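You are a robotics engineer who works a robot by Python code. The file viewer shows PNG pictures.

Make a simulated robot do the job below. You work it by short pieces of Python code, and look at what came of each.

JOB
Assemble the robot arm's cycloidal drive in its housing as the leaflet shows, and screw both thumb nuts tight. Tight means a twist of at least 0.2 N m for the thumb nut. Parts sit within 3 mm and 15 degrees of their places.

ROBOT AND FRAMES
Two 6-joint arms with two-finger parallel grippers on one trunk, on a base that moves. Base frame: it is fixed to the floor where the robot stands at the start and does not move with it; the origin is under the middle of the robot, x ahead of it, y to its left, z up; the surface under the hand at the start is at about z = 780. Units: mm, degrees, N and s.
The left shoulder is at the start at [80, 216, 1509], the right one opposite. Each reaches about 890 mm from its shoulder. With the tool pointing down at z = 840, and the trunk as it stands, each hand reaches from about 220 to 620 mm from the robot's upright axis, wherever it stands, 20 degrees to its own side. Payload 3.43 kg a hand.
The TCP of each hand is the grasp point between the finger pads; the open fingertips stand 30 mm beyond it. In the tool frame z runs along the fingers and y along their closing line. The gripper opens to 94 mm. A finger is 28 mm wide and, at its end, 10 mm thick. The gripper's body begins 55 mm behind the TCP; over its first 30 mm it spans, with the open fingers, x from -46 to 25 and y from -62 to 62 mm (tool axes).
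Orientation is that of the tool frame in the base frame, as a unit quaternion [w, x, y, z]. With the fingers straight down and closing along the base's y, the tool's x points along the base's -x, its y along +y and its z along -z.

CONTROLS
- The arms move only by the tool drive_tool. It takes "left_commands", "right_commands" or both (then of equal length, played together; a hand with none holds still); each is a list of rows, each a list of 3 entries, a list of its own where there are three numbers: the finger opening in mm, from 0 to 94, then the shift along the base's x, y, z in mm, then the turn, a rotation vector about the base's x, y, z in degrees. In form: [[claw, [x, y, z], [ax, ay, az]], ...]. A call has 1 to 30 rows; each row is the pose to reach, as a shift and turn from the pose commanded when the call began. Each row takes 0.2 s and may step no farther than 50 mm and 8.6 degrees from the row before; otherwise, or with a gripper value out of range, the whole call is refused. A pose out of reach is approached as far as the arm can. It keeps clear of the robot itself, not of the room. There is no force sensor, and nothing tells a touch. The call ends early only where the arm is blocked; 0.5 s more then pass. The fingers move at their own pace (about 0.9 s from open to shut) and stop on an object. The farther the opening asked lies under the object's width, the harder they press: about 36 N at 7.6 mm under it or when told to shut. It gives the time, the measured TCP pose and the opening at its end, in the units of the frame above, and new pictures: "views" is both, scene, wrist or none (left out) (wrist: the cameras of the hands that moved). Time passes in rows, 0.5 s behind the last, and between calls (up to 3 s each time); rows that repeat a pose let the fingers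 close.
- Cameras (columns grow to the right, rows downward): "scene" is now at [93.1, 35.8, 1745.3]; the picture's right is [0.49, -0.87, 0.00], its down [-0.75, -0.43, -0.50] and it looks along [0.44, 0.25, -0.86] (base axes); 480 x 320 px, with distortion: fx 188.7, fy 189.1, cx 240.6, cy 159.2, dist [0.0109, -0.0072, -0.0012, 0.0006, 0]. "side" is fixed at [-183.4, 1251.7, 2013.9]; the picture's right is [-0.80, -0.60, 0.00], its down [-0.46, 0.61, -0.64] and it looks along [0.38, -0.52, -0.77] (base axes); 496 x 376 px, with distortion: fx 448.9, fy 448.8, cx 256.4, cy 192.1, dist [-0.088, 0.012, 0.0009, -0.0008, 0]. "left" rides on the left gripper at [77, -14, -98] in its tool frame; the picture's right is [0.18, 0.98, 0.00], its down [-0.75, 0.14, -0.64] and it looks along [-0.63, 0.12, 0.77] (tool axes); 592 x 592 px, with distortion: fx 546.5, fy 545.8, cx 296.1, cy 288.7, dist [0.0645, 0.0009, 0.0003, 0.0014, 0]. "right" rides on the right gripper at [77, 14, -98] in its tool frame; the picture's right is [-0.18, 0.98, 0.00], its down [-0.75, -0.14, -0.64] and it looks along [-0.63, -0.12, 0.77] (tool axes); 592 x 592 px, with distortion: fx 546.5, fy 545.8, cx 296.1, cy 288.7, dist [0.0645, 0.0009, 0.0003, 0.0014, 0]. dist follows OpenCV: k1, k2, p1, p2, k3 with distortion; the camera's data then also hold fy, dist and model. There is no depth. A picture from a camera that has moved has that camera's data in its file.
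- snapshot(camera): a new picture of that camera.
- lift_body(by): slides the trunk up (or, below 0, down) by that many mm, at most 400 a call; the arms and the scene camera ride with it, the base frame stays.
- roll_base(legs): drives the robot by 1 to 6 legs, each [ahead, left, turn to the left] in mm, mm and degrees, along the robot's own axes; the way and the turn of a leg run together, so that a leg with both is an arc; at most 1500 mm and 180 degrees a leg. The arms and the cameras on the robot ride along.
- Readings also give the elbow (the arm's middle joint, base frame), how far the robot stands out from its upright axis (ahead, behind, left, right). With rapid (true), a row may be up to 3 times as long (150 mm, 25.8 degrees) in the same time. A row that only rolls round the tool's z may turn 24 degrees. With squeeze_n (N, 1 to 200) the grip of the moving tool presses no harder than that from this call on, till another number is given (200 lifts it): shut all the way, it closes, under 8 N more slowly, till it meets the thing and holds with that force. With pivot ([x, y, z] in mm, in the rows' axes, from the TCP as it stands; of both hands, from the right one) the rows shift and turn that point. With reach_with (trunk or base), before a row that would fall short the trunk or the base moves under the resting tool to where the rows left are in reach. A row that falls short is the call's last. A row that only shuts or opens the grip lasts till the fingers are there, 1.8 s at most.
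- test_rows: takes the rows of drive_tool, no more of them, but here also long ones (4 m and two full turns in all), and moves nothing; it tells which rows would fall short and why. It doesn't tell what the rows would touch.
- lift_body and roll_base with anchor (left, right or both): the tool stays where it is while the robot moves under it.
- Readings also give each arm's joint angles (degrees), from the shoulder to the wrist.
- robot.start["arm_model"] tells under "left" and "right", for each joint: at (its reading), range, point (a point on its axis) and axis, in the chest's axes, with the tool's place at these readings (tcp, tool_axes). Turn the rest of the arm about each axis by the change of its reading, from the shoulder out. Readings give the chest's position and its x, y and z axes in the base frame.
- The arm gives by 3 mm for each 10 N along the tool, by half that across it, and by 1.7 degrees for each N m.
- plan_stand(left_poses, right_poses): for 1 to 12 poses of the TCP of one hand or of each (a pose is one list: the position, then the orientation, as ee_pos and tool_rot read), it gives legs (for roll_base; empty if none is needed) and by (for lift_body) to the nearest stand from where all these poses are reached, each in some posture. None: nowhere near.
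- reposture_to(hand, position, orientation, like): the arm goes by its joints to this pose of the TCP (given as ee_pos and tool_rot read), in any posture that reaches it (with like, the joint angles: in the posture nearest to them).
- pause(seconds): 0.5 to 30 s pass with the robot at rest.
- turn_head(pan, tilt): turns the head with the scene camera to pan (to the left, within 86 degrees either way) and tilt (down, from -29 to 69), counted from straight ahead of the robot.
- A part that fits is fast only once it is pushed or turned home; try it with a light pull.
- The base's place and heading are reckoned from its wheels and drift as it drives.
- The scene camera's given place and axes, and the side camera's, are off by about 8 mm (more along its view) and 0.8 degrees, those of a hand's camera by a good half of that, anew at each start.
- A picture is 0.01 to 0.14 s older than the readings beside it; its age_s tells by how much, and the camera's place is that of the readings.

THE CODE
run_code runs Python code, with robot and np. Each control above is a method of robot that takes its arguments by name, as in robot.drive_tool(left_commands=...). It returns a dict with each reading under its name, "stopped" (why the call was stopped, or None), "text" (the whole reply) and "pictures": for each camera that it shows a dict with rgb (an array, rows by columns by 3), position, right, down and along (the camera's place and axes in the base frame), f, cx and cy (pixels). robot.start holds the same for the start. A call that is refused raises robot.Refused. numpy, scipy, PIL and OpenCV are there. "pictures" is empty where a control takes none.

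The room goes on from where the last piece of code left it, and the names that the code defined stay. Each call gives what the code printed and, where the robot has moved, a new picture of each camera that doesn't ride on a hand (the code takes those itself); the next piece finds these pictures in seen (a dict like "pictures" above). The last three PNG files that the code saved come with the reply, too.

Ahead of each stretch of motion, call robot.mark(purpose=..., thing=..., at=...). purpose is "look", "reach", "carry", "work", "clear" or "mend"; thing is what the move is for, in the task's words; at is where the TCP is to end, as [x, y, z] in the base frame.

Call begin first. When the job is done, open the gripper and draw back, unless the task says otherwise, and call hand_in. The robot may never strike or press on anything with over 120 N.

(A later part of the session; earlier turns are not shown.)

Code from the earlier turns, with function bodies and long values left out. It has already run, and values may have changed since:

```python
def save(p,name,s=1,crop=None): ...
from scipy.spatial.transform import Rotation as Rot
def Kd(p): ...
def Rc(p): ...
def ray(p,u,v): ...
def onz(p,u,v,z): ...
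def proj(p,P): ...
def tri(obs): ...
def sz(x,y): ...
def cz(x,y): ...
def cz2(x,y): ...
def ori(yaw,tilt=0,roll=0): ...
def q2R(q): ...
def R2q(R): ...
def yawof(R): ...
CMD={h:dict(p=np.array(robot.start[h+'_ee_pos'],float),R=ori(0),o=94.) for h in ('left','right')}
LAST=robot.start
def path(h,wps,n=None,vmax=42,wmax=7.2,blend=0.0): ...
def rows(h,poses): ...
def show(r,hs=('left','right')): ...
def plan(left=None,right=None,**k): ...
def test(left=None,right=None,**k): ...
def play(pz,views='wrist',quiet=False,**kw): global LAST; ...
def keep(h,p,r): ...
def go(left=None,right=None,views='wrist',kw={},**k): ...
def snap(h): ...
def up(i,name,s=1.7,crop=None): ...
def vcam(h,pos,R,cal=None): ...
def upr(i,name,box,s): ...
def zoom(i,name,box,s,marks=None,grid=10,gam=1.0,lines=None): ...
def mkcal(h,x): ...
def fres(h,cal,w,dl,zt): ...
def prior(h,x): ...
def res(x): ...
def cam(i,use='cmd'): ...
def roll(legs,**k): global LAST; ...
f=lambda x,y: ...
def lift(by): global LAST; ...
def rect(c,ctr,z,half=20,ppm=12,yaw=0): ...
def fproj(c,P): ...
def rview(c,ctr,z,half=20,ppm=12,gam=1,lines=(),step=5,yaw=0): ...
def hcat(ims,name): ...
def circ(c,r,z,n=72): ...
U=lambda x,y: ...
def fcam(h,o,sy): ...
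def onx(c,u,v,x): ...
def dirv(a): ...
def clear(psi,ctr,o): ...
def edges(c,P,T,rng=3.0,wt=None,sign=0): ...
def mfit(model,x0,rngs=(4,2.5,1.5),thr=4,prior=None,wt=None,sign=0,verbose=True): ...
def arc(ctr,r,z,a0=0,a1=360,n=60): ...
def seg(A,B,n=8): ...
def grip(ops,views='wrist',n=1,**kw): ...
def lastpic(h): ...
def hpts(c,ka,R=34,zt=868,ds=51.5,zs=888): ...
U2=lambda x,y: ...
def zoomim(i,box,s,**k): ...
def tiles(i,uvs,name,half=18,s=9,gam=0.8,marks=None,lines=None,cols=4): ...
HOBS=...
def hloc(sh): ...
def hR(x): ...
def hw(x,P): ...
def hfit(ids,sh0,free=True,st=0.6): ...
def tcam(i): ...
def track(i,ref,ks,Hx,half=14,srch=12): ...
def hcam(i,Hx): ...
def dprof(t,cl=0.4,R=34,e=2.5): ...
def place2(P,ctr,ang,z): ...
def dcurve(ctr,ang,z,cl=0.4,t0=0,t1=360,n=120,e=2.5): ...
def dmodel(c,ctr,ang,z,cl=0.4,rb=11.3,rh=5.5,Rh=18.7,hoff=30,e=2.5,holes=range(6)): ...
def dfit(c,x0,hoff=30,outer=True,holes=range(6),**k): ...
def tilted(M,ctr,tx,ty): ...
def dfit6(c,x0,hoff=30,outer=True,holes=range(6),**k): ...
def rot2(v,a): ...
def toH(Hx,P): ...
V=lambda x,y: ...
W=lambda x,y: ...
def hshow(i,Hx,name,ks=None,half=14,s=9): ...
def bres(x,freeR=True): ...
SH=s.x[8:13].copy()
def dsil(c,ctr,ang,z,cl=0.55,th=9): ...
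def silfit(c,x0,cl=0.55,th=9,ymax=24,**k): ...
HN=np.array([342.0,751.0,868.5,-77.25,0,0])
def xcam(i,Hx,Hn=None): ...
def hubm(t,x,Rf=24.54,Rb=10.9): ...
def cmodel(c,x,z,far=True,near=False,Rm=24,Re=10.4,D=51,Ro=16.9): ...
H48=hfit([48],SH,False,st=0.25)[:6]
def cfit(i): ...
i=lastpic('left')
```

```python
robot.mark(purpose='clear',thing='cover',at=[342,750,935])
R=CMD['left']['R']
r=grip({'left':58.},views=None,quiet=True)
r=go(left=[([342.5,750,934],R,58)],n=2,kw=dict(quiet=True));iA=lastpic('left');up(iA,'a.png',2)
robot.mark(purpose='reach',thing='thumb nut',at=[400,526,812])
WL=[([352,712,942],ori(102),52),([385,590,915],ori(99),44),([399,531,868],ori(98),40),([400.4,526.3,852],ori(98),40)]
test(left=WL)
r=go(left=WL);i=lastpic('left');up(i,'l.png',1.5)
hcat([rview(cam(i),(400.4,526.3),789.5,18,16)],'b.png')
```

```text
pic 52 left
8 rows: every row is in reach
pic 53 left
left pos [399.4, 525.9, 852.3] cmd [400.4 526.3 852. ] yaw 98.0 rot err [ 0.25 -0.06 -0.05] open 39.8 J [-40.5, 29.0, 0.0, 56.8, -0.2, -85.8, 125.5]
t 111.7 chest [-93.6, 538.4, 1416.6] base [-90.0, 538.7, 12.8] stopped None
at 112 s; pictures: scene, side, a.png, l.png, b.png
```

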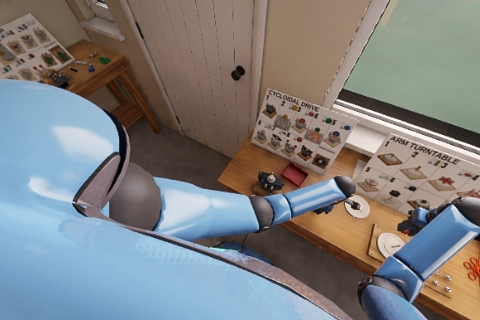

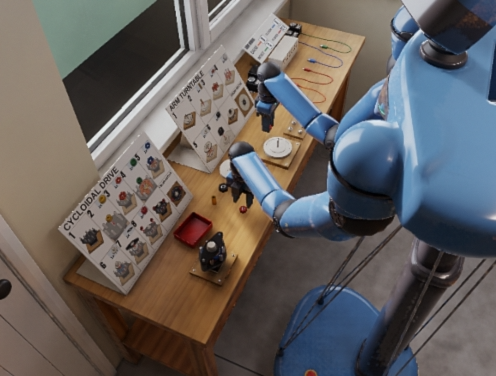

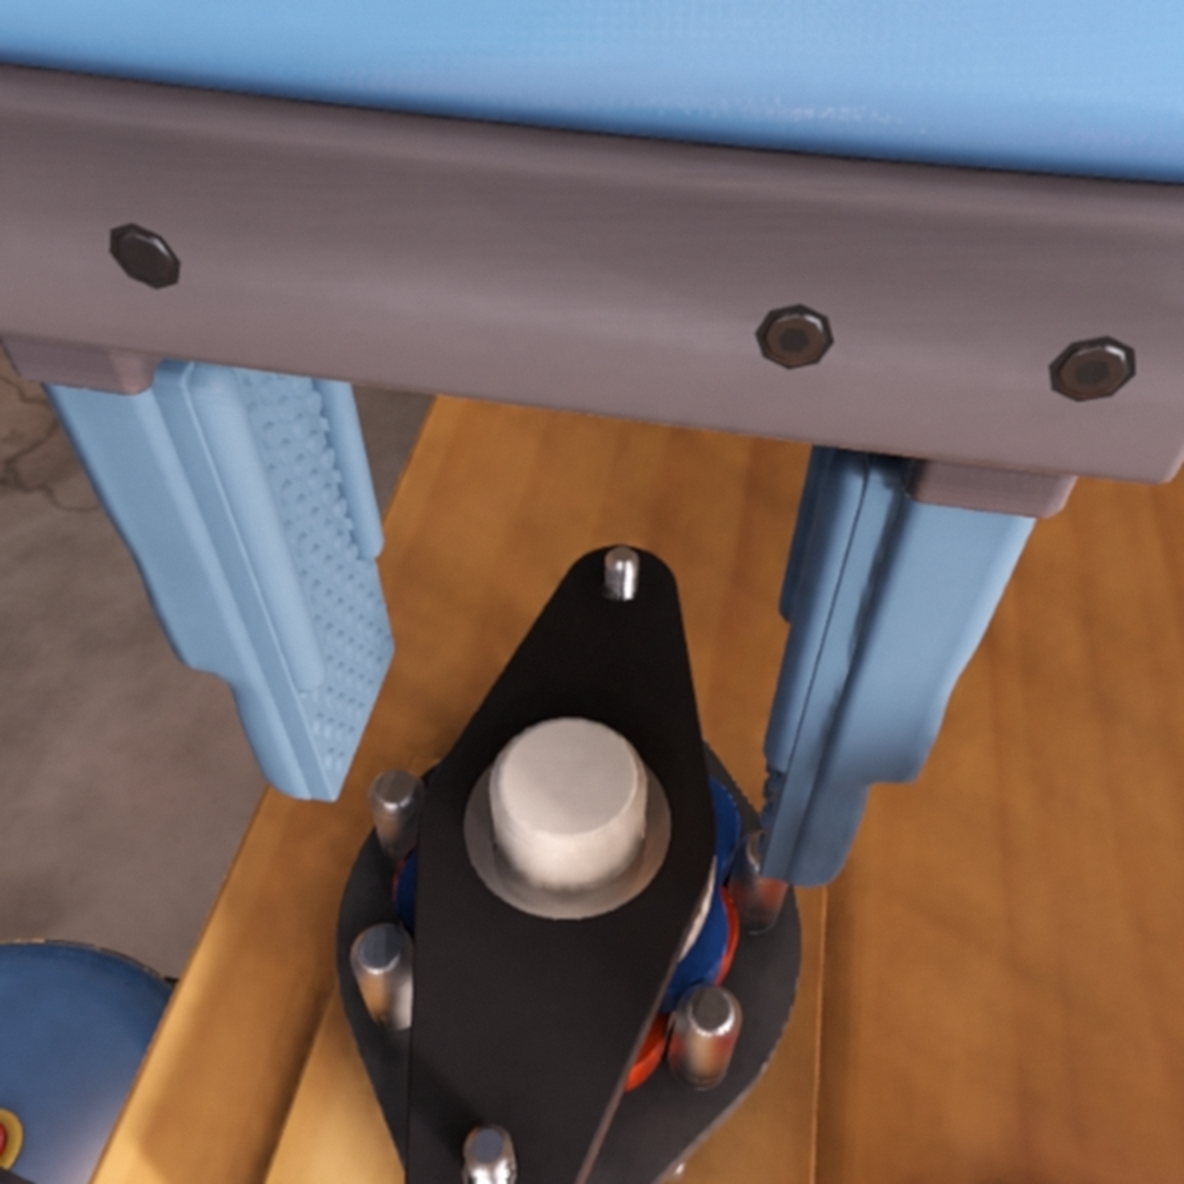

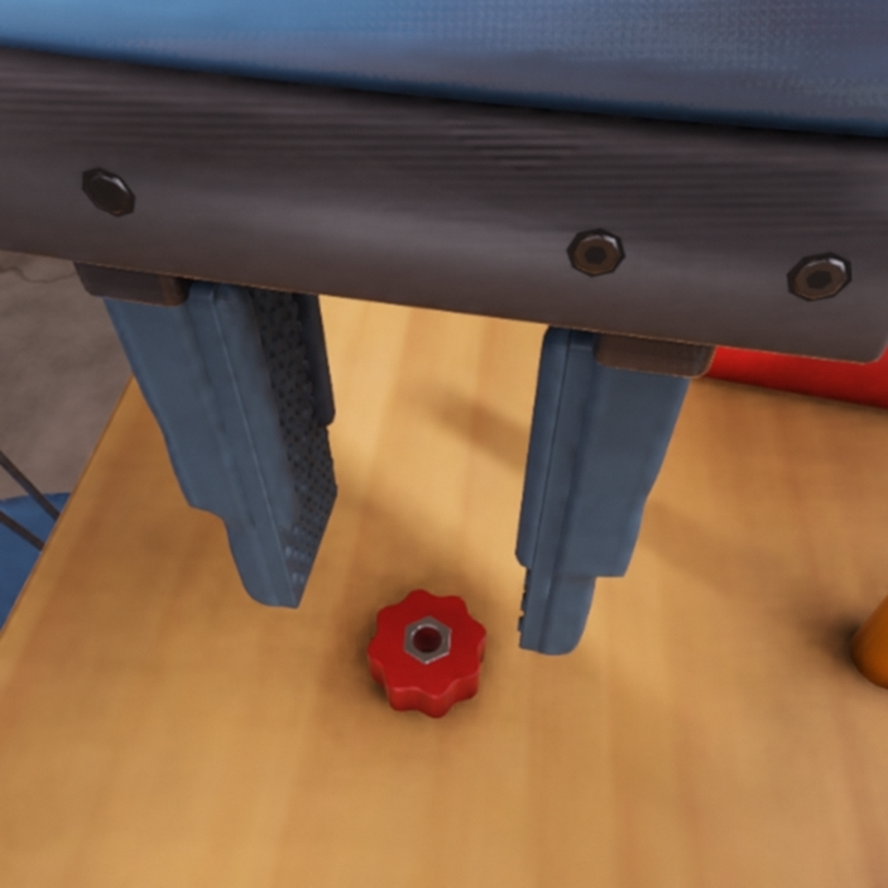

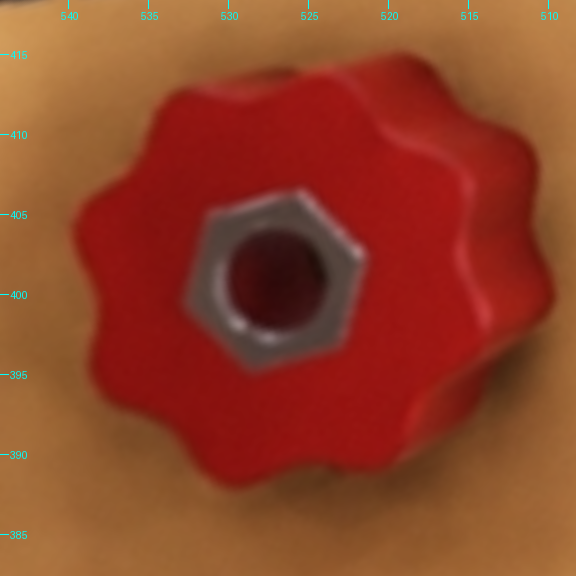

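```python
def ncurve(ctr,ang,z,r0=12.25,a=0.75,n=128):
    t=np.linspace(0,2*np.pi,n,endpoint=False);f=lambda t:place2(((r0+a*np.cos(8*t))*np.array([np.cos(t),np.sin(t)])).T,ctr,ang,z)
    return f(t),f(t+.004)
def nutfit(c,x0,th=10,free=(),r0=12.25,a=.75,ymax=99,prior=None,**k):
    P,T=ncurve(x0[:2],x0[2],x0[3]);v=P[:,:2]-c['position'][:2];v/=np.linalg.norm(v,axis=1)[:,None]
    n=(P[:,:2]-x0[:2]);n/=np.linalg.norm(n,axis=1)[:,None];d=np.sum(n*v,1);ok=abs(P[:,1]-x0[1])<ymax
    def m(x):
        q=dict(th=th,r0=r0,a=a);q.update(dict(zip(free,x[4:])));o=[]
        for zz,sg in ((x[3],1),(x[3]-q['th'],-1)):
            P,T=ncurve(x[:2],x[2],zz,q['r0'],q['a']);mm=(sg*d>(0.1 if sg>0 else 0.45))&ok;o.append((c,P[mm],T[mm]))
        return o
    return mfit(m,list(x0)+[dict(th=th,r0=r0,a=a)[f] for f in free],prior=prior,**k)
c=cam(53)
x=nutfit(c,np.array([400.7,526.6,-14,789.3]),free=('th','r0','a'),prior=lambda x:[(x[3]-789.3)/.01],rngs=(3,2,1.5))
x8=nutfit(cam(8),np.array([704.6,-258.9,15,790.3]),free=('th','r0','a'),prior=lambda x:[(x[3]-790.3)/.01],rngs=(3,2,1.5))
L=[fproj(c,ncurve(x[:2],x[2],z,x[5],x[6])[0]) for z in (x[3],x[3]-x[4])]
zoom(53,'a.png',(255,100,360,210),8,lines=L)
```

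```text
fit [400.88 526.84 -15.06 789.3   11.23  12.53   0.9 ] n 107 med 0.09
fit [ 704.27 -258.77   16.3   790.3    10.94   12.62    0.9 ] n 106 med 0.11
at 112 s; pictures: a.png
```

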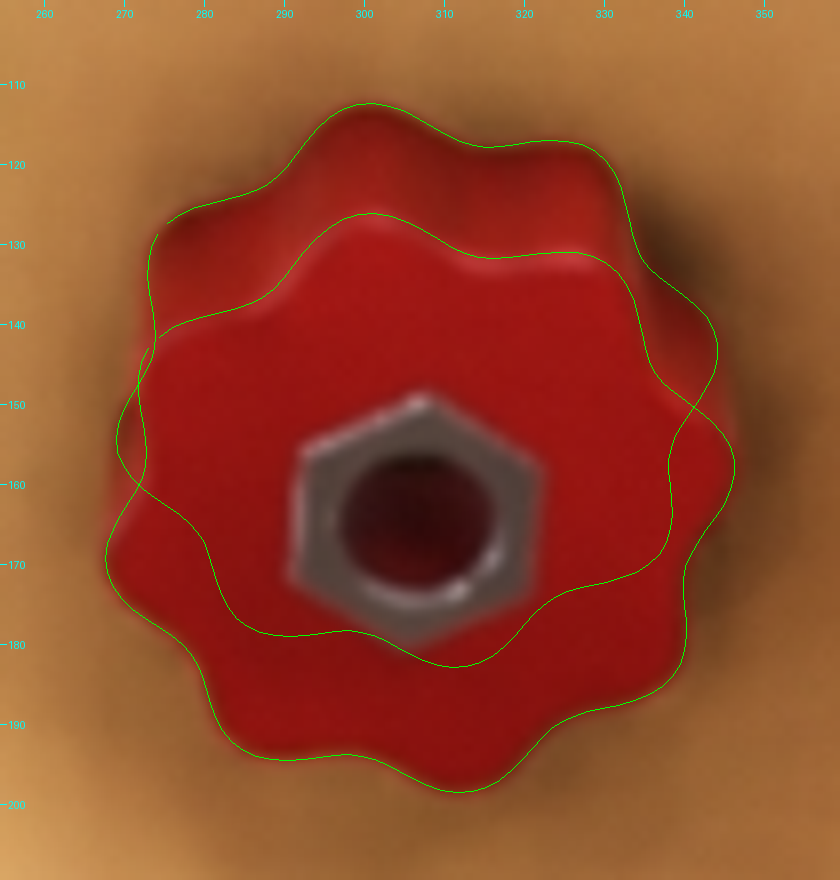

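```python
uv={}
for i,x0 in ((53,[400.9,526.8,-15,789.3]),(39,[400.4,526.1,-15,789.3])):
    x=nutfit(cam(i),np.array(x0),th=11.2,r0=12.5,a=.9,prior=lambda x:[(x[3]-789.3)/.01],rngs=(3,2,1.5));uv[i]=fproj(cam(i),[x[0],x[1],x[3]])[0]
print(tri([(cam(i),*uv[i]) for i in uv]));P=onz(cam(53),*uv[53],790.5);print(P)
pz=plan(left=[([P[0],P[1],811.8],ori(97.5),36)],n=4)
pz['left']+=[pz['left'][-1],(pz['left'][-1][0],pz['left'][-1][1],0.)]
r=play(pz);i=lastpic('left')
t=tcam(i);x=nutfit(t,np.array([0,0,22.5,-21.5]),th=11.2,r0=12.48,a=.9,ymax=8,rngs=(3,2,1.5))
L=[fproj(t,ncurve(x[:2],x[2],z,12.48,.9)[0]) for z in (x[3],x[3]-11.2)]
zoom(i,'a.png',(255,160,365,280),8,lines=L,gam=0.7)
```

```text
fit [400.89 526.83 -15.08 789.3 ] n 107 med 0.13
fit [400.03 526.42 -15.35 789.3 ] n 91 med 0.13
(array([400.52, 526.62, 789.06]), [array([ 1.2, -0.5]), array([0.7, 1.4])])
[401.1  526.26 790.5 ]
pic 54 left
left pos [400.0, 527.6, 813.0] cmd [401.1  526.26 811.8 ] yaw 97.4 rot err [ 0.01 -0.16 -0.12] open 23.7 J [-40.2, 31.5, 0.0, 45.1, 0.0, -76.4, 124.8]
t 113.2 chest [-93.3, 538.1, 1416.6] base [-90.0, 538.7, 12.8] stopped None
fit [ -0.55   0.07  22.61 -21.75] n 59 med 0.14
at 113 s; pictures: scene, side, a.png
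```

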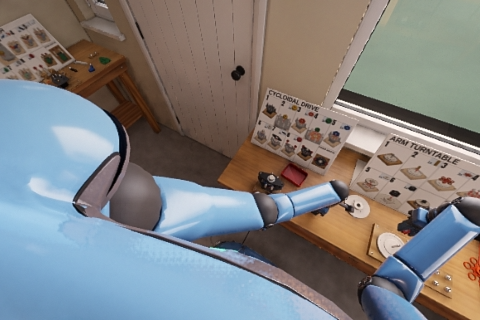

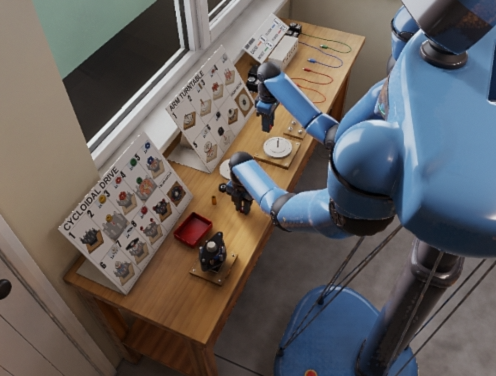

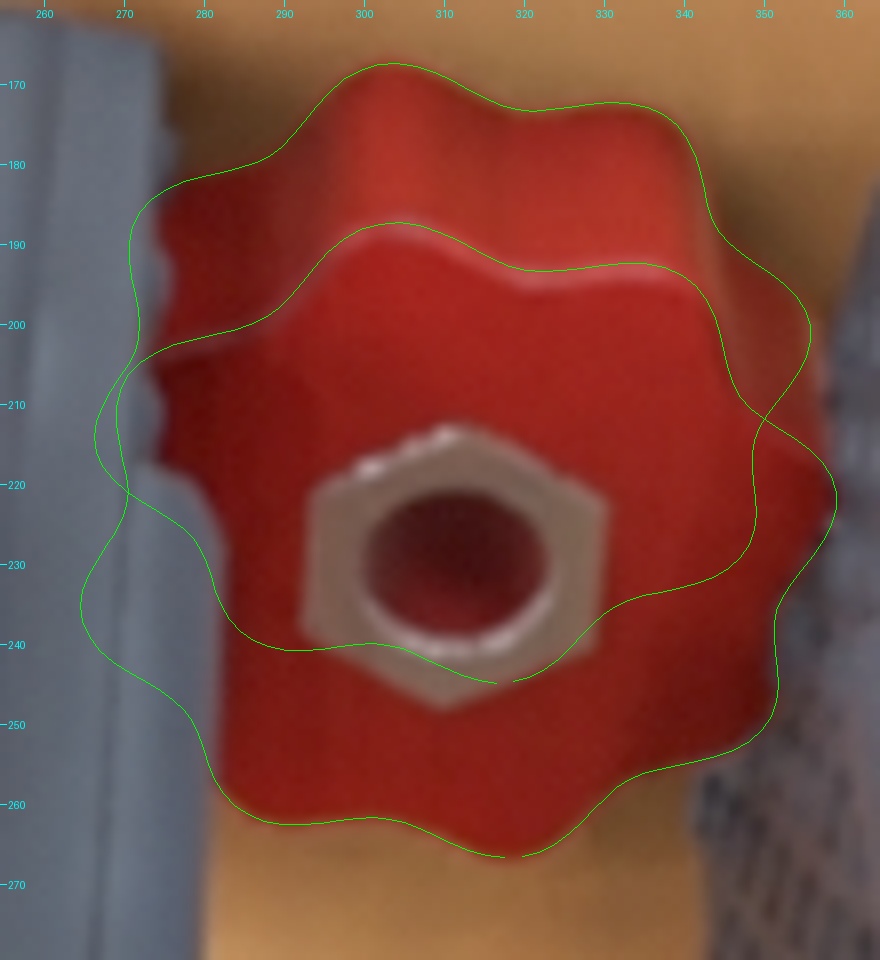

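```python
N1=np.array([-.55,.07]);SL=HN[:2]-50.8*dirv(HN[3]);tg=SL-rot2(N1,168);print(SL,tg)
WL=[([399,532,868],ori(102),0),([368,660,945],ori(130),0),([335,785,952],ori(162),0),([*tg,944],ori(168),0)]
test(left=WL)
robot.mark(purpose='carry',thing='thumb nut',at=[*tg,922])
r=go(left=WL);i=lastpic('left');up(i,'l.png',2)
hshow(i,HN,'a.png',ks=list(range(10)),half=18,s=7)
```

```text
[330.79 800.55] [330.27 800.73]
12 rows: every row is in reach
pic 55 left
left pos [328.3, 801.4, 944.4] cmd [330.27 800.73 944.  ] yaw 168.4 rot err [0.24 0.09 0.41] open 23.7 J [-8.0, 7.7, 0.0, 104.7, -0.3, -112.3, 163.4]
t 116.0 chest [-93.3, 538.2, 1416.6] base [-90.0, 538.7, 12.8] stopped None
at 116 s; pictures: scene, side, l.png, a.png
```

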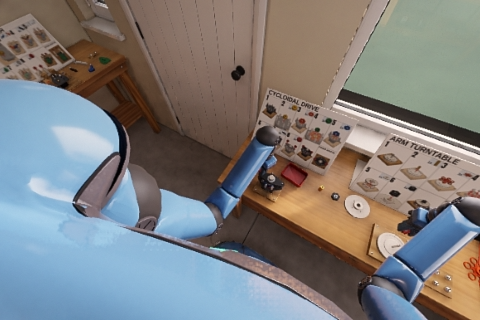

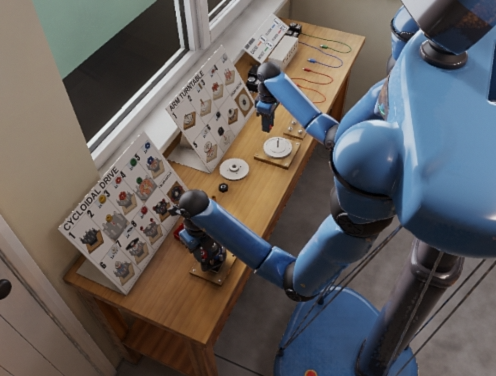

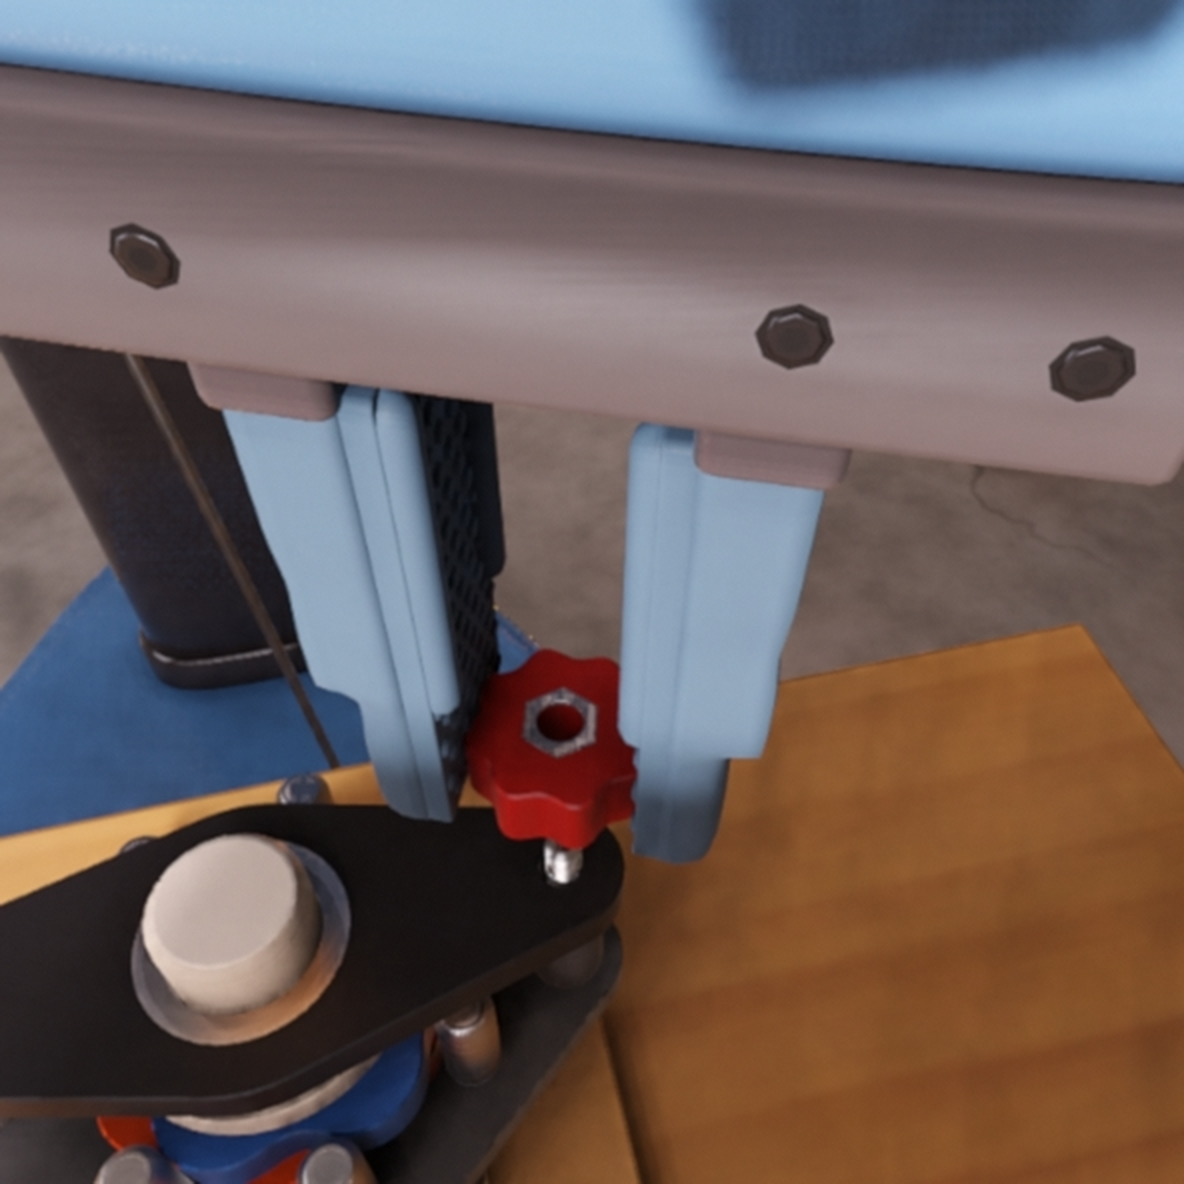

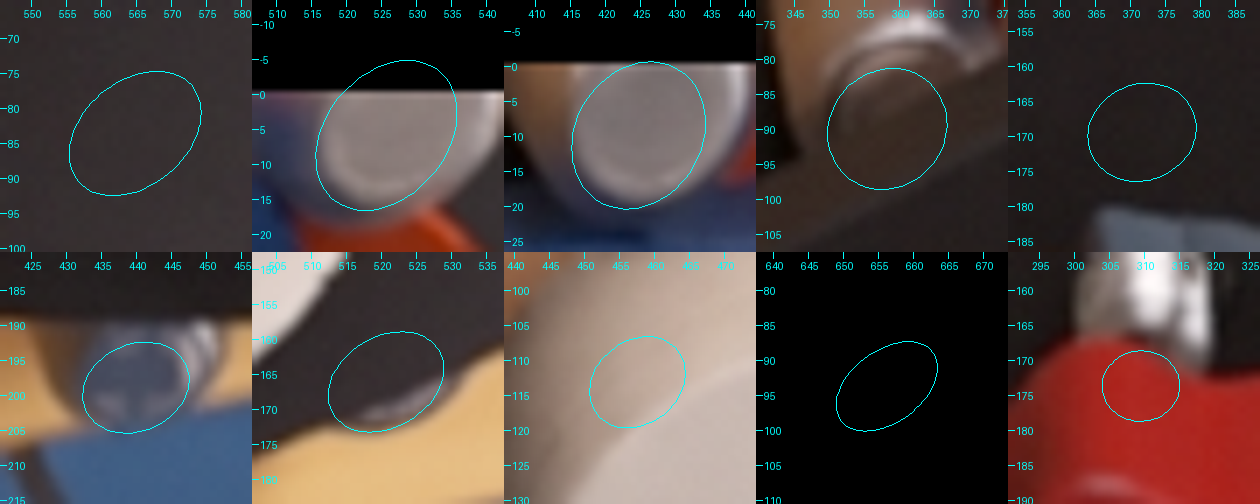

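```python
HOBS[55]={1:(526.8,4.2),2:(425.8,8),3:(359.5,86.5),5:(440.3,197.7)}
H55=hfit([55],SH,False,st=0.25)[:6]
HOBS[52]={1:U2(711,1008),6:U2(379,946),5:U2(393,790),8:U2(486,1143),9:U2(622,553)}
H52=hfit([52],SH,False,st=0.3)[:6]
c=hcam(52,H52);xc=mfit(lambda x:cmodel(c,x,x[3],Rm=24,Re=10.87,Ro=16.76,D=50.97),[0,0,180,12],rngs=(3,2,1.5),thr=2)
def coutline(z,Rm=24,Re=10.87,D=50.97):
    ph=np.degrees(np.arccos((Rm-Re)/D));P=[]
    for ctr,r_,a0,a1 in (((D,0),Re,-ph,ph),((0,0),Rm,ph,180-ph),((-D,0),Re,180-ph,180+ph),((0,0),Rm,180+ph,360-ph)):
        P+=[np.r_[np.array(ctr)+r_*dirv(a),z] for a in np.linspace(a0,a1,20)]
    P=np.array(P+[P[0]]);t=np.linspace(0,len(P)-1,800);return np.c_[[np.interp(t,np.arange(len(P)),P[:,k]) for k in range(3)]].T
def asm_lines(c,zc=12):
    return [fproj(c,coutline(zc)),fproj(c,circ([0,0],16.76,zc)),(fproj(c,circ([0,0],10.5,27.3)),'cyan')]+[(fproj(c,circ([sg*50.8,0],3,z)),'yellow') for sg in (1,-1) for z in (zc,20)]
c=hcam(55,H55);zoom(55,'a.png',(260,20,560,220),4.5,lines=asm_lines(c),gam=0.6,grid=20)
print('nut in housing',toH(H55,CMD['left']['p']+np.r_[rot2(N1,168),-33]))
x=nutfit(tcam(55),np.array([-.5,0,22.5,-21.7]),th=11.2,r0=12.48,a=.9,ymax=8,rngs=(3,2,1.5))
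```

```text
55 [342.31 750.64 867.65 -77.59  -0.27   0.29] sd [0.11 0.09 0.31 0.1  0.23 0.19]
rms px 0.3753656015983679
52 [342.59 751.03 870.15 -77.18  -0.54  -0.47] sd [0.08 0.12 0.26 0.06 0.16 0.14]
rms px 0.7138146677294536
fit [ -0.01   0.02 179.94  11.77] n 91 med 0.12
nut in housing [-51.07  -0.78  43.53]
fit [ -1.23  -0.07  22.49 -20.83] n 58 med 0.11
at 116 s; pictures: a.png
```

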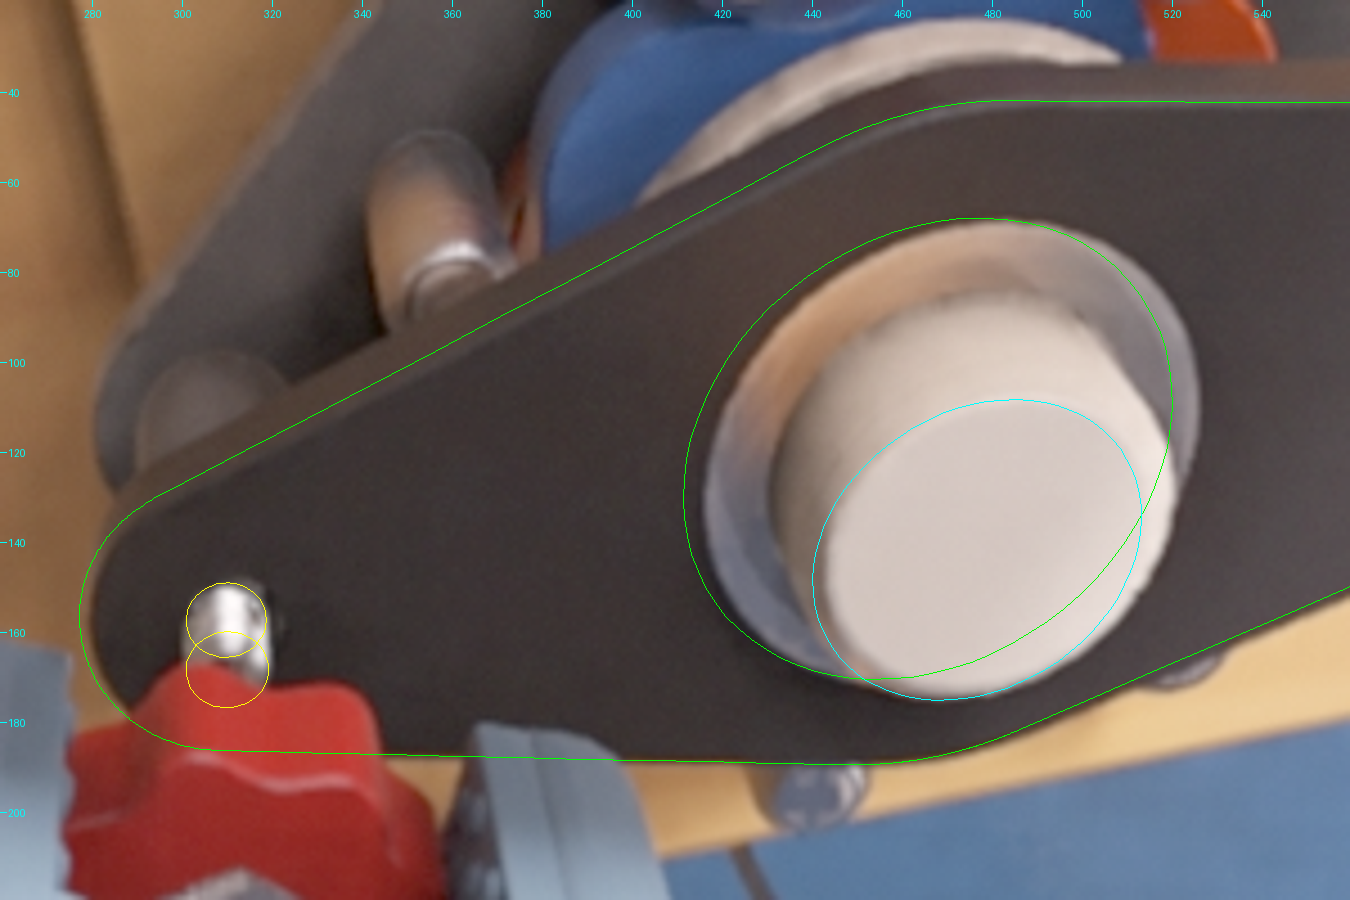

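```python
def visible(c,P,rb=12.3,zb=27.3):
    "not hidden by the boss"
    o=c['position'];ok=np.ones(len(P),bool)
    for s_ in np.linspace(0.003,0.25,40):
        Q=P+(o-P)*s_;ok&=~((np.hypot(Q[:,0],Q[:,1])<rb+.5)&(Q[:,2]<zb+.5))
    return ok
def afit(i,H0,zc=11.8,st=0.3,sz=1.0,box=None,rngs=(6,3,2,1.5),draw=True,zprior=None):
    c0=hcam(i,H0);o=c0['position'];parts=[]
    C=coutline(zc)[::4];P,T=C[:-1],C[:-1]+(C[1:]-C[:-1])*0.05;t=(T-P)[:,:2];L=np.linalg.norm(t,axis=1);P,T,t=P[L>1e-6],T[L>1e-6],t[L>1e-6];n=np.c_[t[:,1],-t[:,0]]/np.linalg.norm(t,axis=1)[:,None]
    v=P[:,:2]-o[:2];v/=np.linalg.norm(v,axis=1)[:,None];m=np.sum(n*v,1)>0.1;parts.append((P[m],T[m],1))
    parts.append((*arc([0,0],16.76,zc,n=70),1))
    out=[]
    for P,T,k in parts:
        uv=fproj(c0,P);m=visible(c0,P)&(uv[:,0]>4)&(uv[:,0]<588)&(uv[:,1]>4)&(uv[:,1]<340)
        for b in (box or []): m&=~((uv[:,0]>b[0])&(uv[:,0]<b[2])&(uv[:,1]>b[1])&(uv[:,1]<b[3]))
        out.append((P[m],T[m]))
    c=cam(i);ob=HOBS.get(i,{});ks=list(ob)
    def pri(x):
        r_=list(x[4:6]/st*.3)+[x[6]/.35*.3,x[7]/.35*.3]
        if zprior: r_.append((x[2]-zprior)/sz*.3)
        if ks: r_+=list((fproj(c,hw(x,hloc(SH)[ks]))-np.array([ob[j] for j in ks])).ravel()*1.0)
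        return r_
    x=mfit(lambda x:[(c,hw(x,P+[x[6],x[7],0]),hw(x,T+[x[6],x[7],0])) for P,T in out],np.r_[H0,0,0],rngs=rngs,thr=3,prior=pri)
    return x
x=afit(55,H55,box=[(200,150,420,400)],zprior=868.6);H55b=x[:6]
c=hcam(55,H55b);zoom(55,'a.png',(260,0,560,220),4.5,lines=asm_lines(c,11.8),gam=0.6,grid=20,marks=fproj(c,hloc(SH)))
for d in ([-.55,.07,-33],[-1.23,-.07,-32]): print('nut in housing',toH(H55b,CMD['left']['p']+np.r_[rot2(d,168),d[2]]))
```

```text
fit [342.61 750.87 868.62 -77.34   0.06  -0.8    1.55  -0.4 ] n 107 med 0.08
nut in housing [-50.98  -0.06  42.49]
nut in housing [-50.82   0.63  43.48]
at 116 s; pictures: a.png
```

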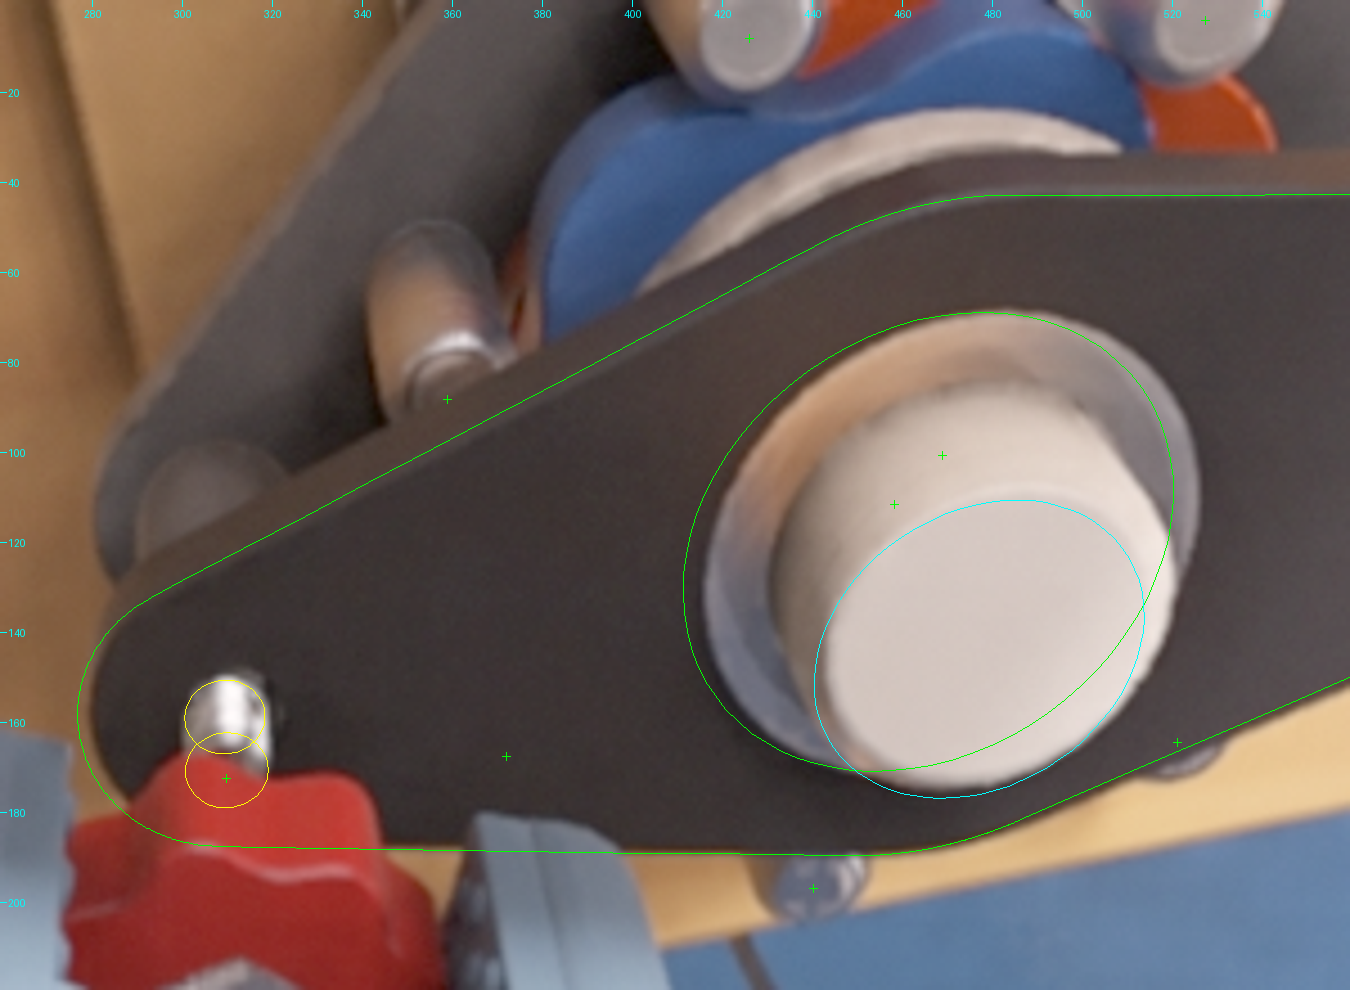

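```python
r=go(left=[([330.1,800.65,926],ori(168),0),([330.1,800.65,919.5],ori(168),0)],n=5);i=lastpic('left');up(i,'l.png',2)
HOBS[i]={}
x=afit(i,H55b,box=[(200,150,420,400)],zprior=868.6,sz=3)
x=nutfit(tcam(i),np.array([-.5,0,22.5,-21.7]),th=11.2,r0=12.48,a=.9,ymax=8,rngs=(3,2,1.5))
hshow(i,H55b,'a.png',ks=[1,2,3,5],half=18,s=7)
```

```text
pic 56 left
left pos [329.5, 801.2, 919.4] cmd [330.1  800.65 919.5 ] yaw 168.3 rot err [ 0.34 -0.04  0.29] open 23.7 J [-8.1, 6.8, 0.0, 101.1, -0.3, -107.8, 163.4]
t 117.6 chest [-93.1, 538.4, 1416.6] base [-90.0, 538.7, 12.8] stopped None
fit [341.91 749.38 870.16 -77.23   0.01  -1.06   0.     0.  ] n 74 med 0.07
fit [ -1.17  -0.04  22.29 -21.05] n 59 med 0.1
at 118 s; pictures: scene, side, l.png, a.png
```

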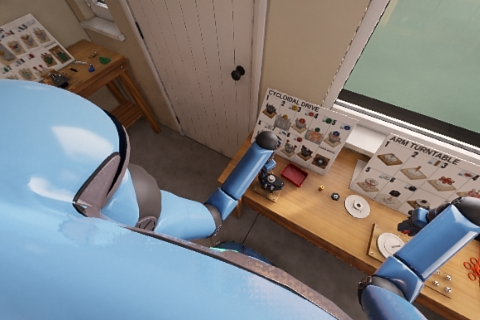

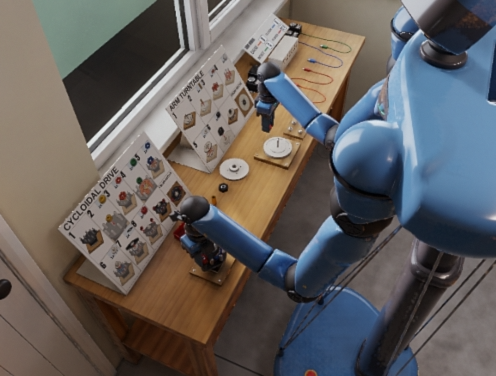

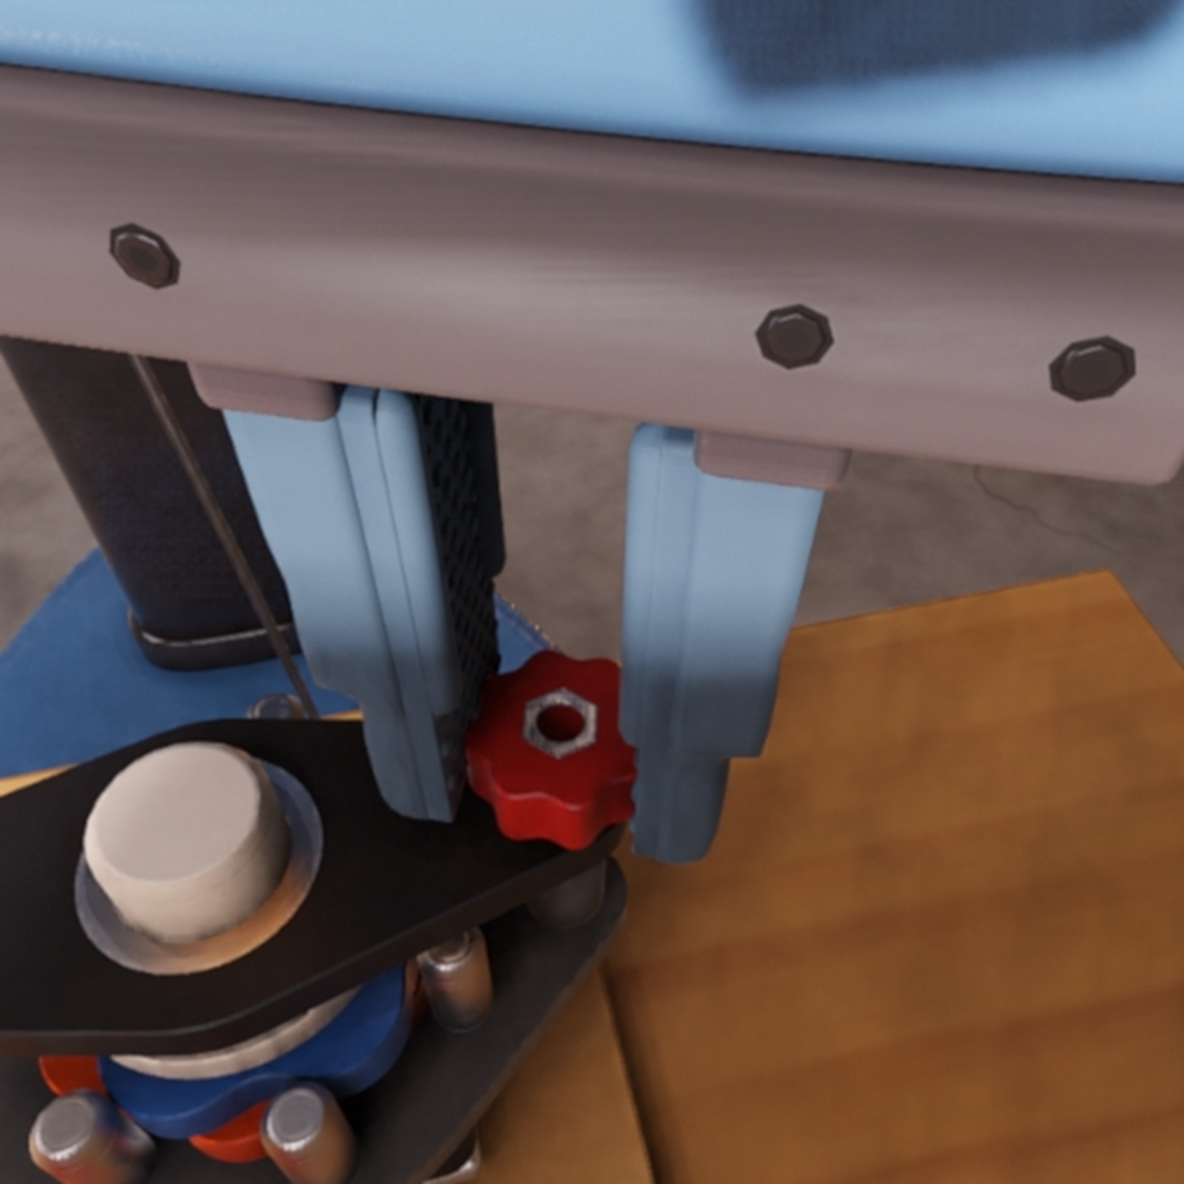

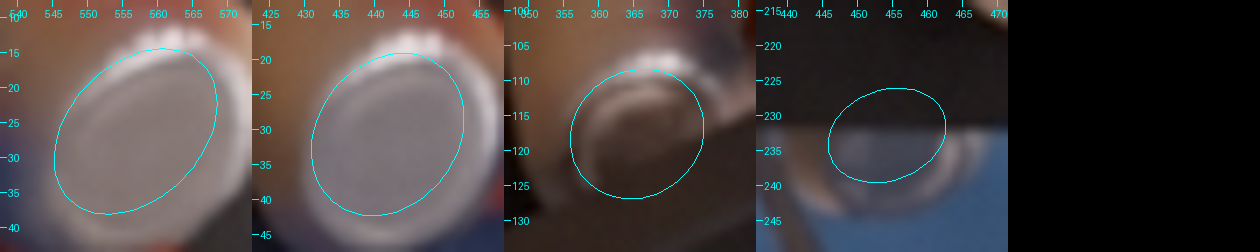

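```python
HOBS[56]={1:(558.3,28.5),2:(442.8,33),3:(366.5,120),5:(454.6,236)}
H56=hfit([56],SH,False,st=0.25)[:6]
print('nut in housing',toH(H56,CMD['left']['p']+np.r_[rot2([-.9,0],168),-32.5]))
r=go(left=[([330.1,800.65,915.5],ori(168),0)],n=3);i=lastpic('left')
o=track(i,56,[1,2,3,5],H56,half=12)
H57=hfit([i],SH,False,st=0.25)[:6]
print('nut in housing',toH(H57,CMD['left']['p']+np.r_[rot2([-.9,0],168),-32.5]))
x=nutfit(tcam(i),np.array([-.5,0,22.5,-21.7]),th=11.2,r0=12.48,a=.9,ymax=8,rngs=(3,2,1.5))
hcat([zoomim(k,(250,130,380,280),5,gam=0.6) for k in (56,i)],'a.png')
```

```text
56 [342.28 750.76 869.67 -77.51   0.12  -0.17] sd [0.1  0.09 0.24 0.09 0.21 0.17]
rms px 0.21002975597682488
nut in housing [-51.    -0.23  17.26]
pic 57 left
left pos [329.5, 801.2, 919.4] cmd [330.1  800.65 915.5 ] yaw 168.3 rot err [ 0.34 -0.04  0.29] open 23.7 J [-8.1, 7.0, 0.0, 100.7, -0.3, -107.7, 163.4]
t 118.3 chest [-93.3, 538.5, 1416.8] base [-90.1, 538.7, 12.8] stopped None
57 [342.26 750.76 865.63 -77.53   0.11  -0.16] sd [0.1  0.09 0.24 0.09 0.21 0.17]
rms px 0.20007726619900293
nut in housing [-50.99  -0.22  17.31]
fit [ -1.21  -0.06  22.29 -21.  ] n 59 med 0.1
at 118 s; pictures: scene, side, a.png
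```

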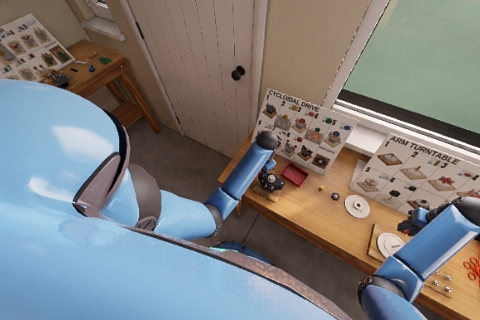

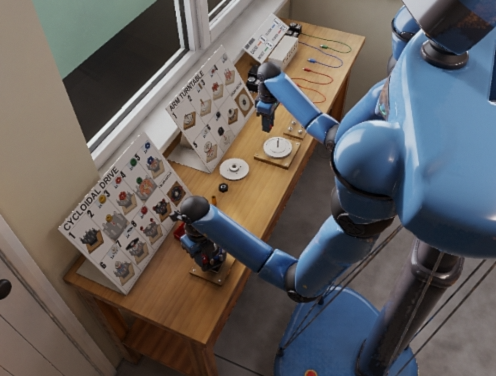

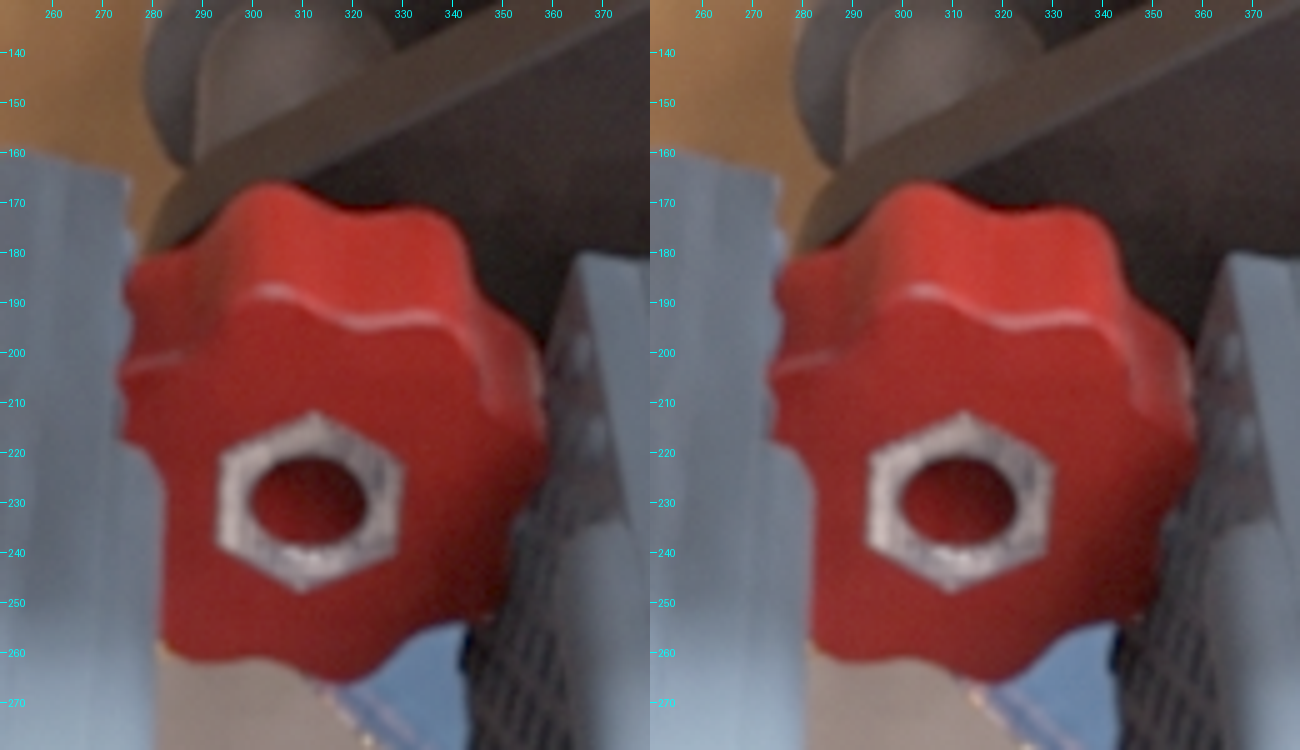

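```python
def spin(h,deg,o,pv=(0,0),dz=0,pre=[],post=[],step=22.5,views='wrist',quiet=False,**kw):
    """roll about the vertical through TCP+pv (tool-heading axes); pre/post: extra opening-only rows"""
    global LAST
    c=CMD[h];y0=yawof(c['R']);pw=np.r_[rot2(pv,y0),0]
    n=int(np.ceil(abs(deg)/step));w=np.ones(n+1);w[0]=w[-1]=0.5;fr=np.cumsum(w)/w.sum()
    rw=[[float(x),[0,0,0],[0,0,0]] for x in pre]
    for f in fr: rw.append([float(o),[0,0,round(dz*f,3)],[0,0,round((deg*f+180)%360-180,3)]])
    rw+=[[float(x),rw[-1][1],rw[-1][2]] for x in post]
    a=dict(kw)
    if views: a['views']=views
    if np.any(pw): a['pivot']=[float(x) for x in pw]
    r=robot.drive_tool(**{h+'_commands':rw},**a);LAST=r
    D=Rot.from_euler('z',deg,degrees=True)
    CMD[h]=dict(p=c['p']+pw-D.apply(pw)+[0,0,dz],R=D*c['R'],o=float(rw[-1][0]))
    if r['stopped']: print('STOPPED',r['text'])
    if h in r['pictures']: keep(h,r['pictures'][h],r)
    if not quiet: show(r,[h])
    return r
robot.mark(purpose='work',thing='left thumb nut',at=[330.5,800.5,917])
try:
    r=spin('left',-315,0,pv=(-.8,0),dz=1.0)
except robot.Refused as e:
    print('refused',e)
i=lastpic('left');up(i,'l.png',2)
```

```text
pic 58 left
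left pos [329.4, 799.3, 917.4] cmd [330.21 800.05 916.5 ] yaw -146.8 rot err [0.12 0.39 0.24] open 23.7 J [-8.1, 7.1, 0.0, 100.5, -0.2, -107.9, -151.6]
t 121.8 chest [-93.2, 538.9, 1417.0] base [-90.0, 538.7, 12.8] stopped None
at 122 s; pictures: scene, side, l.png
```

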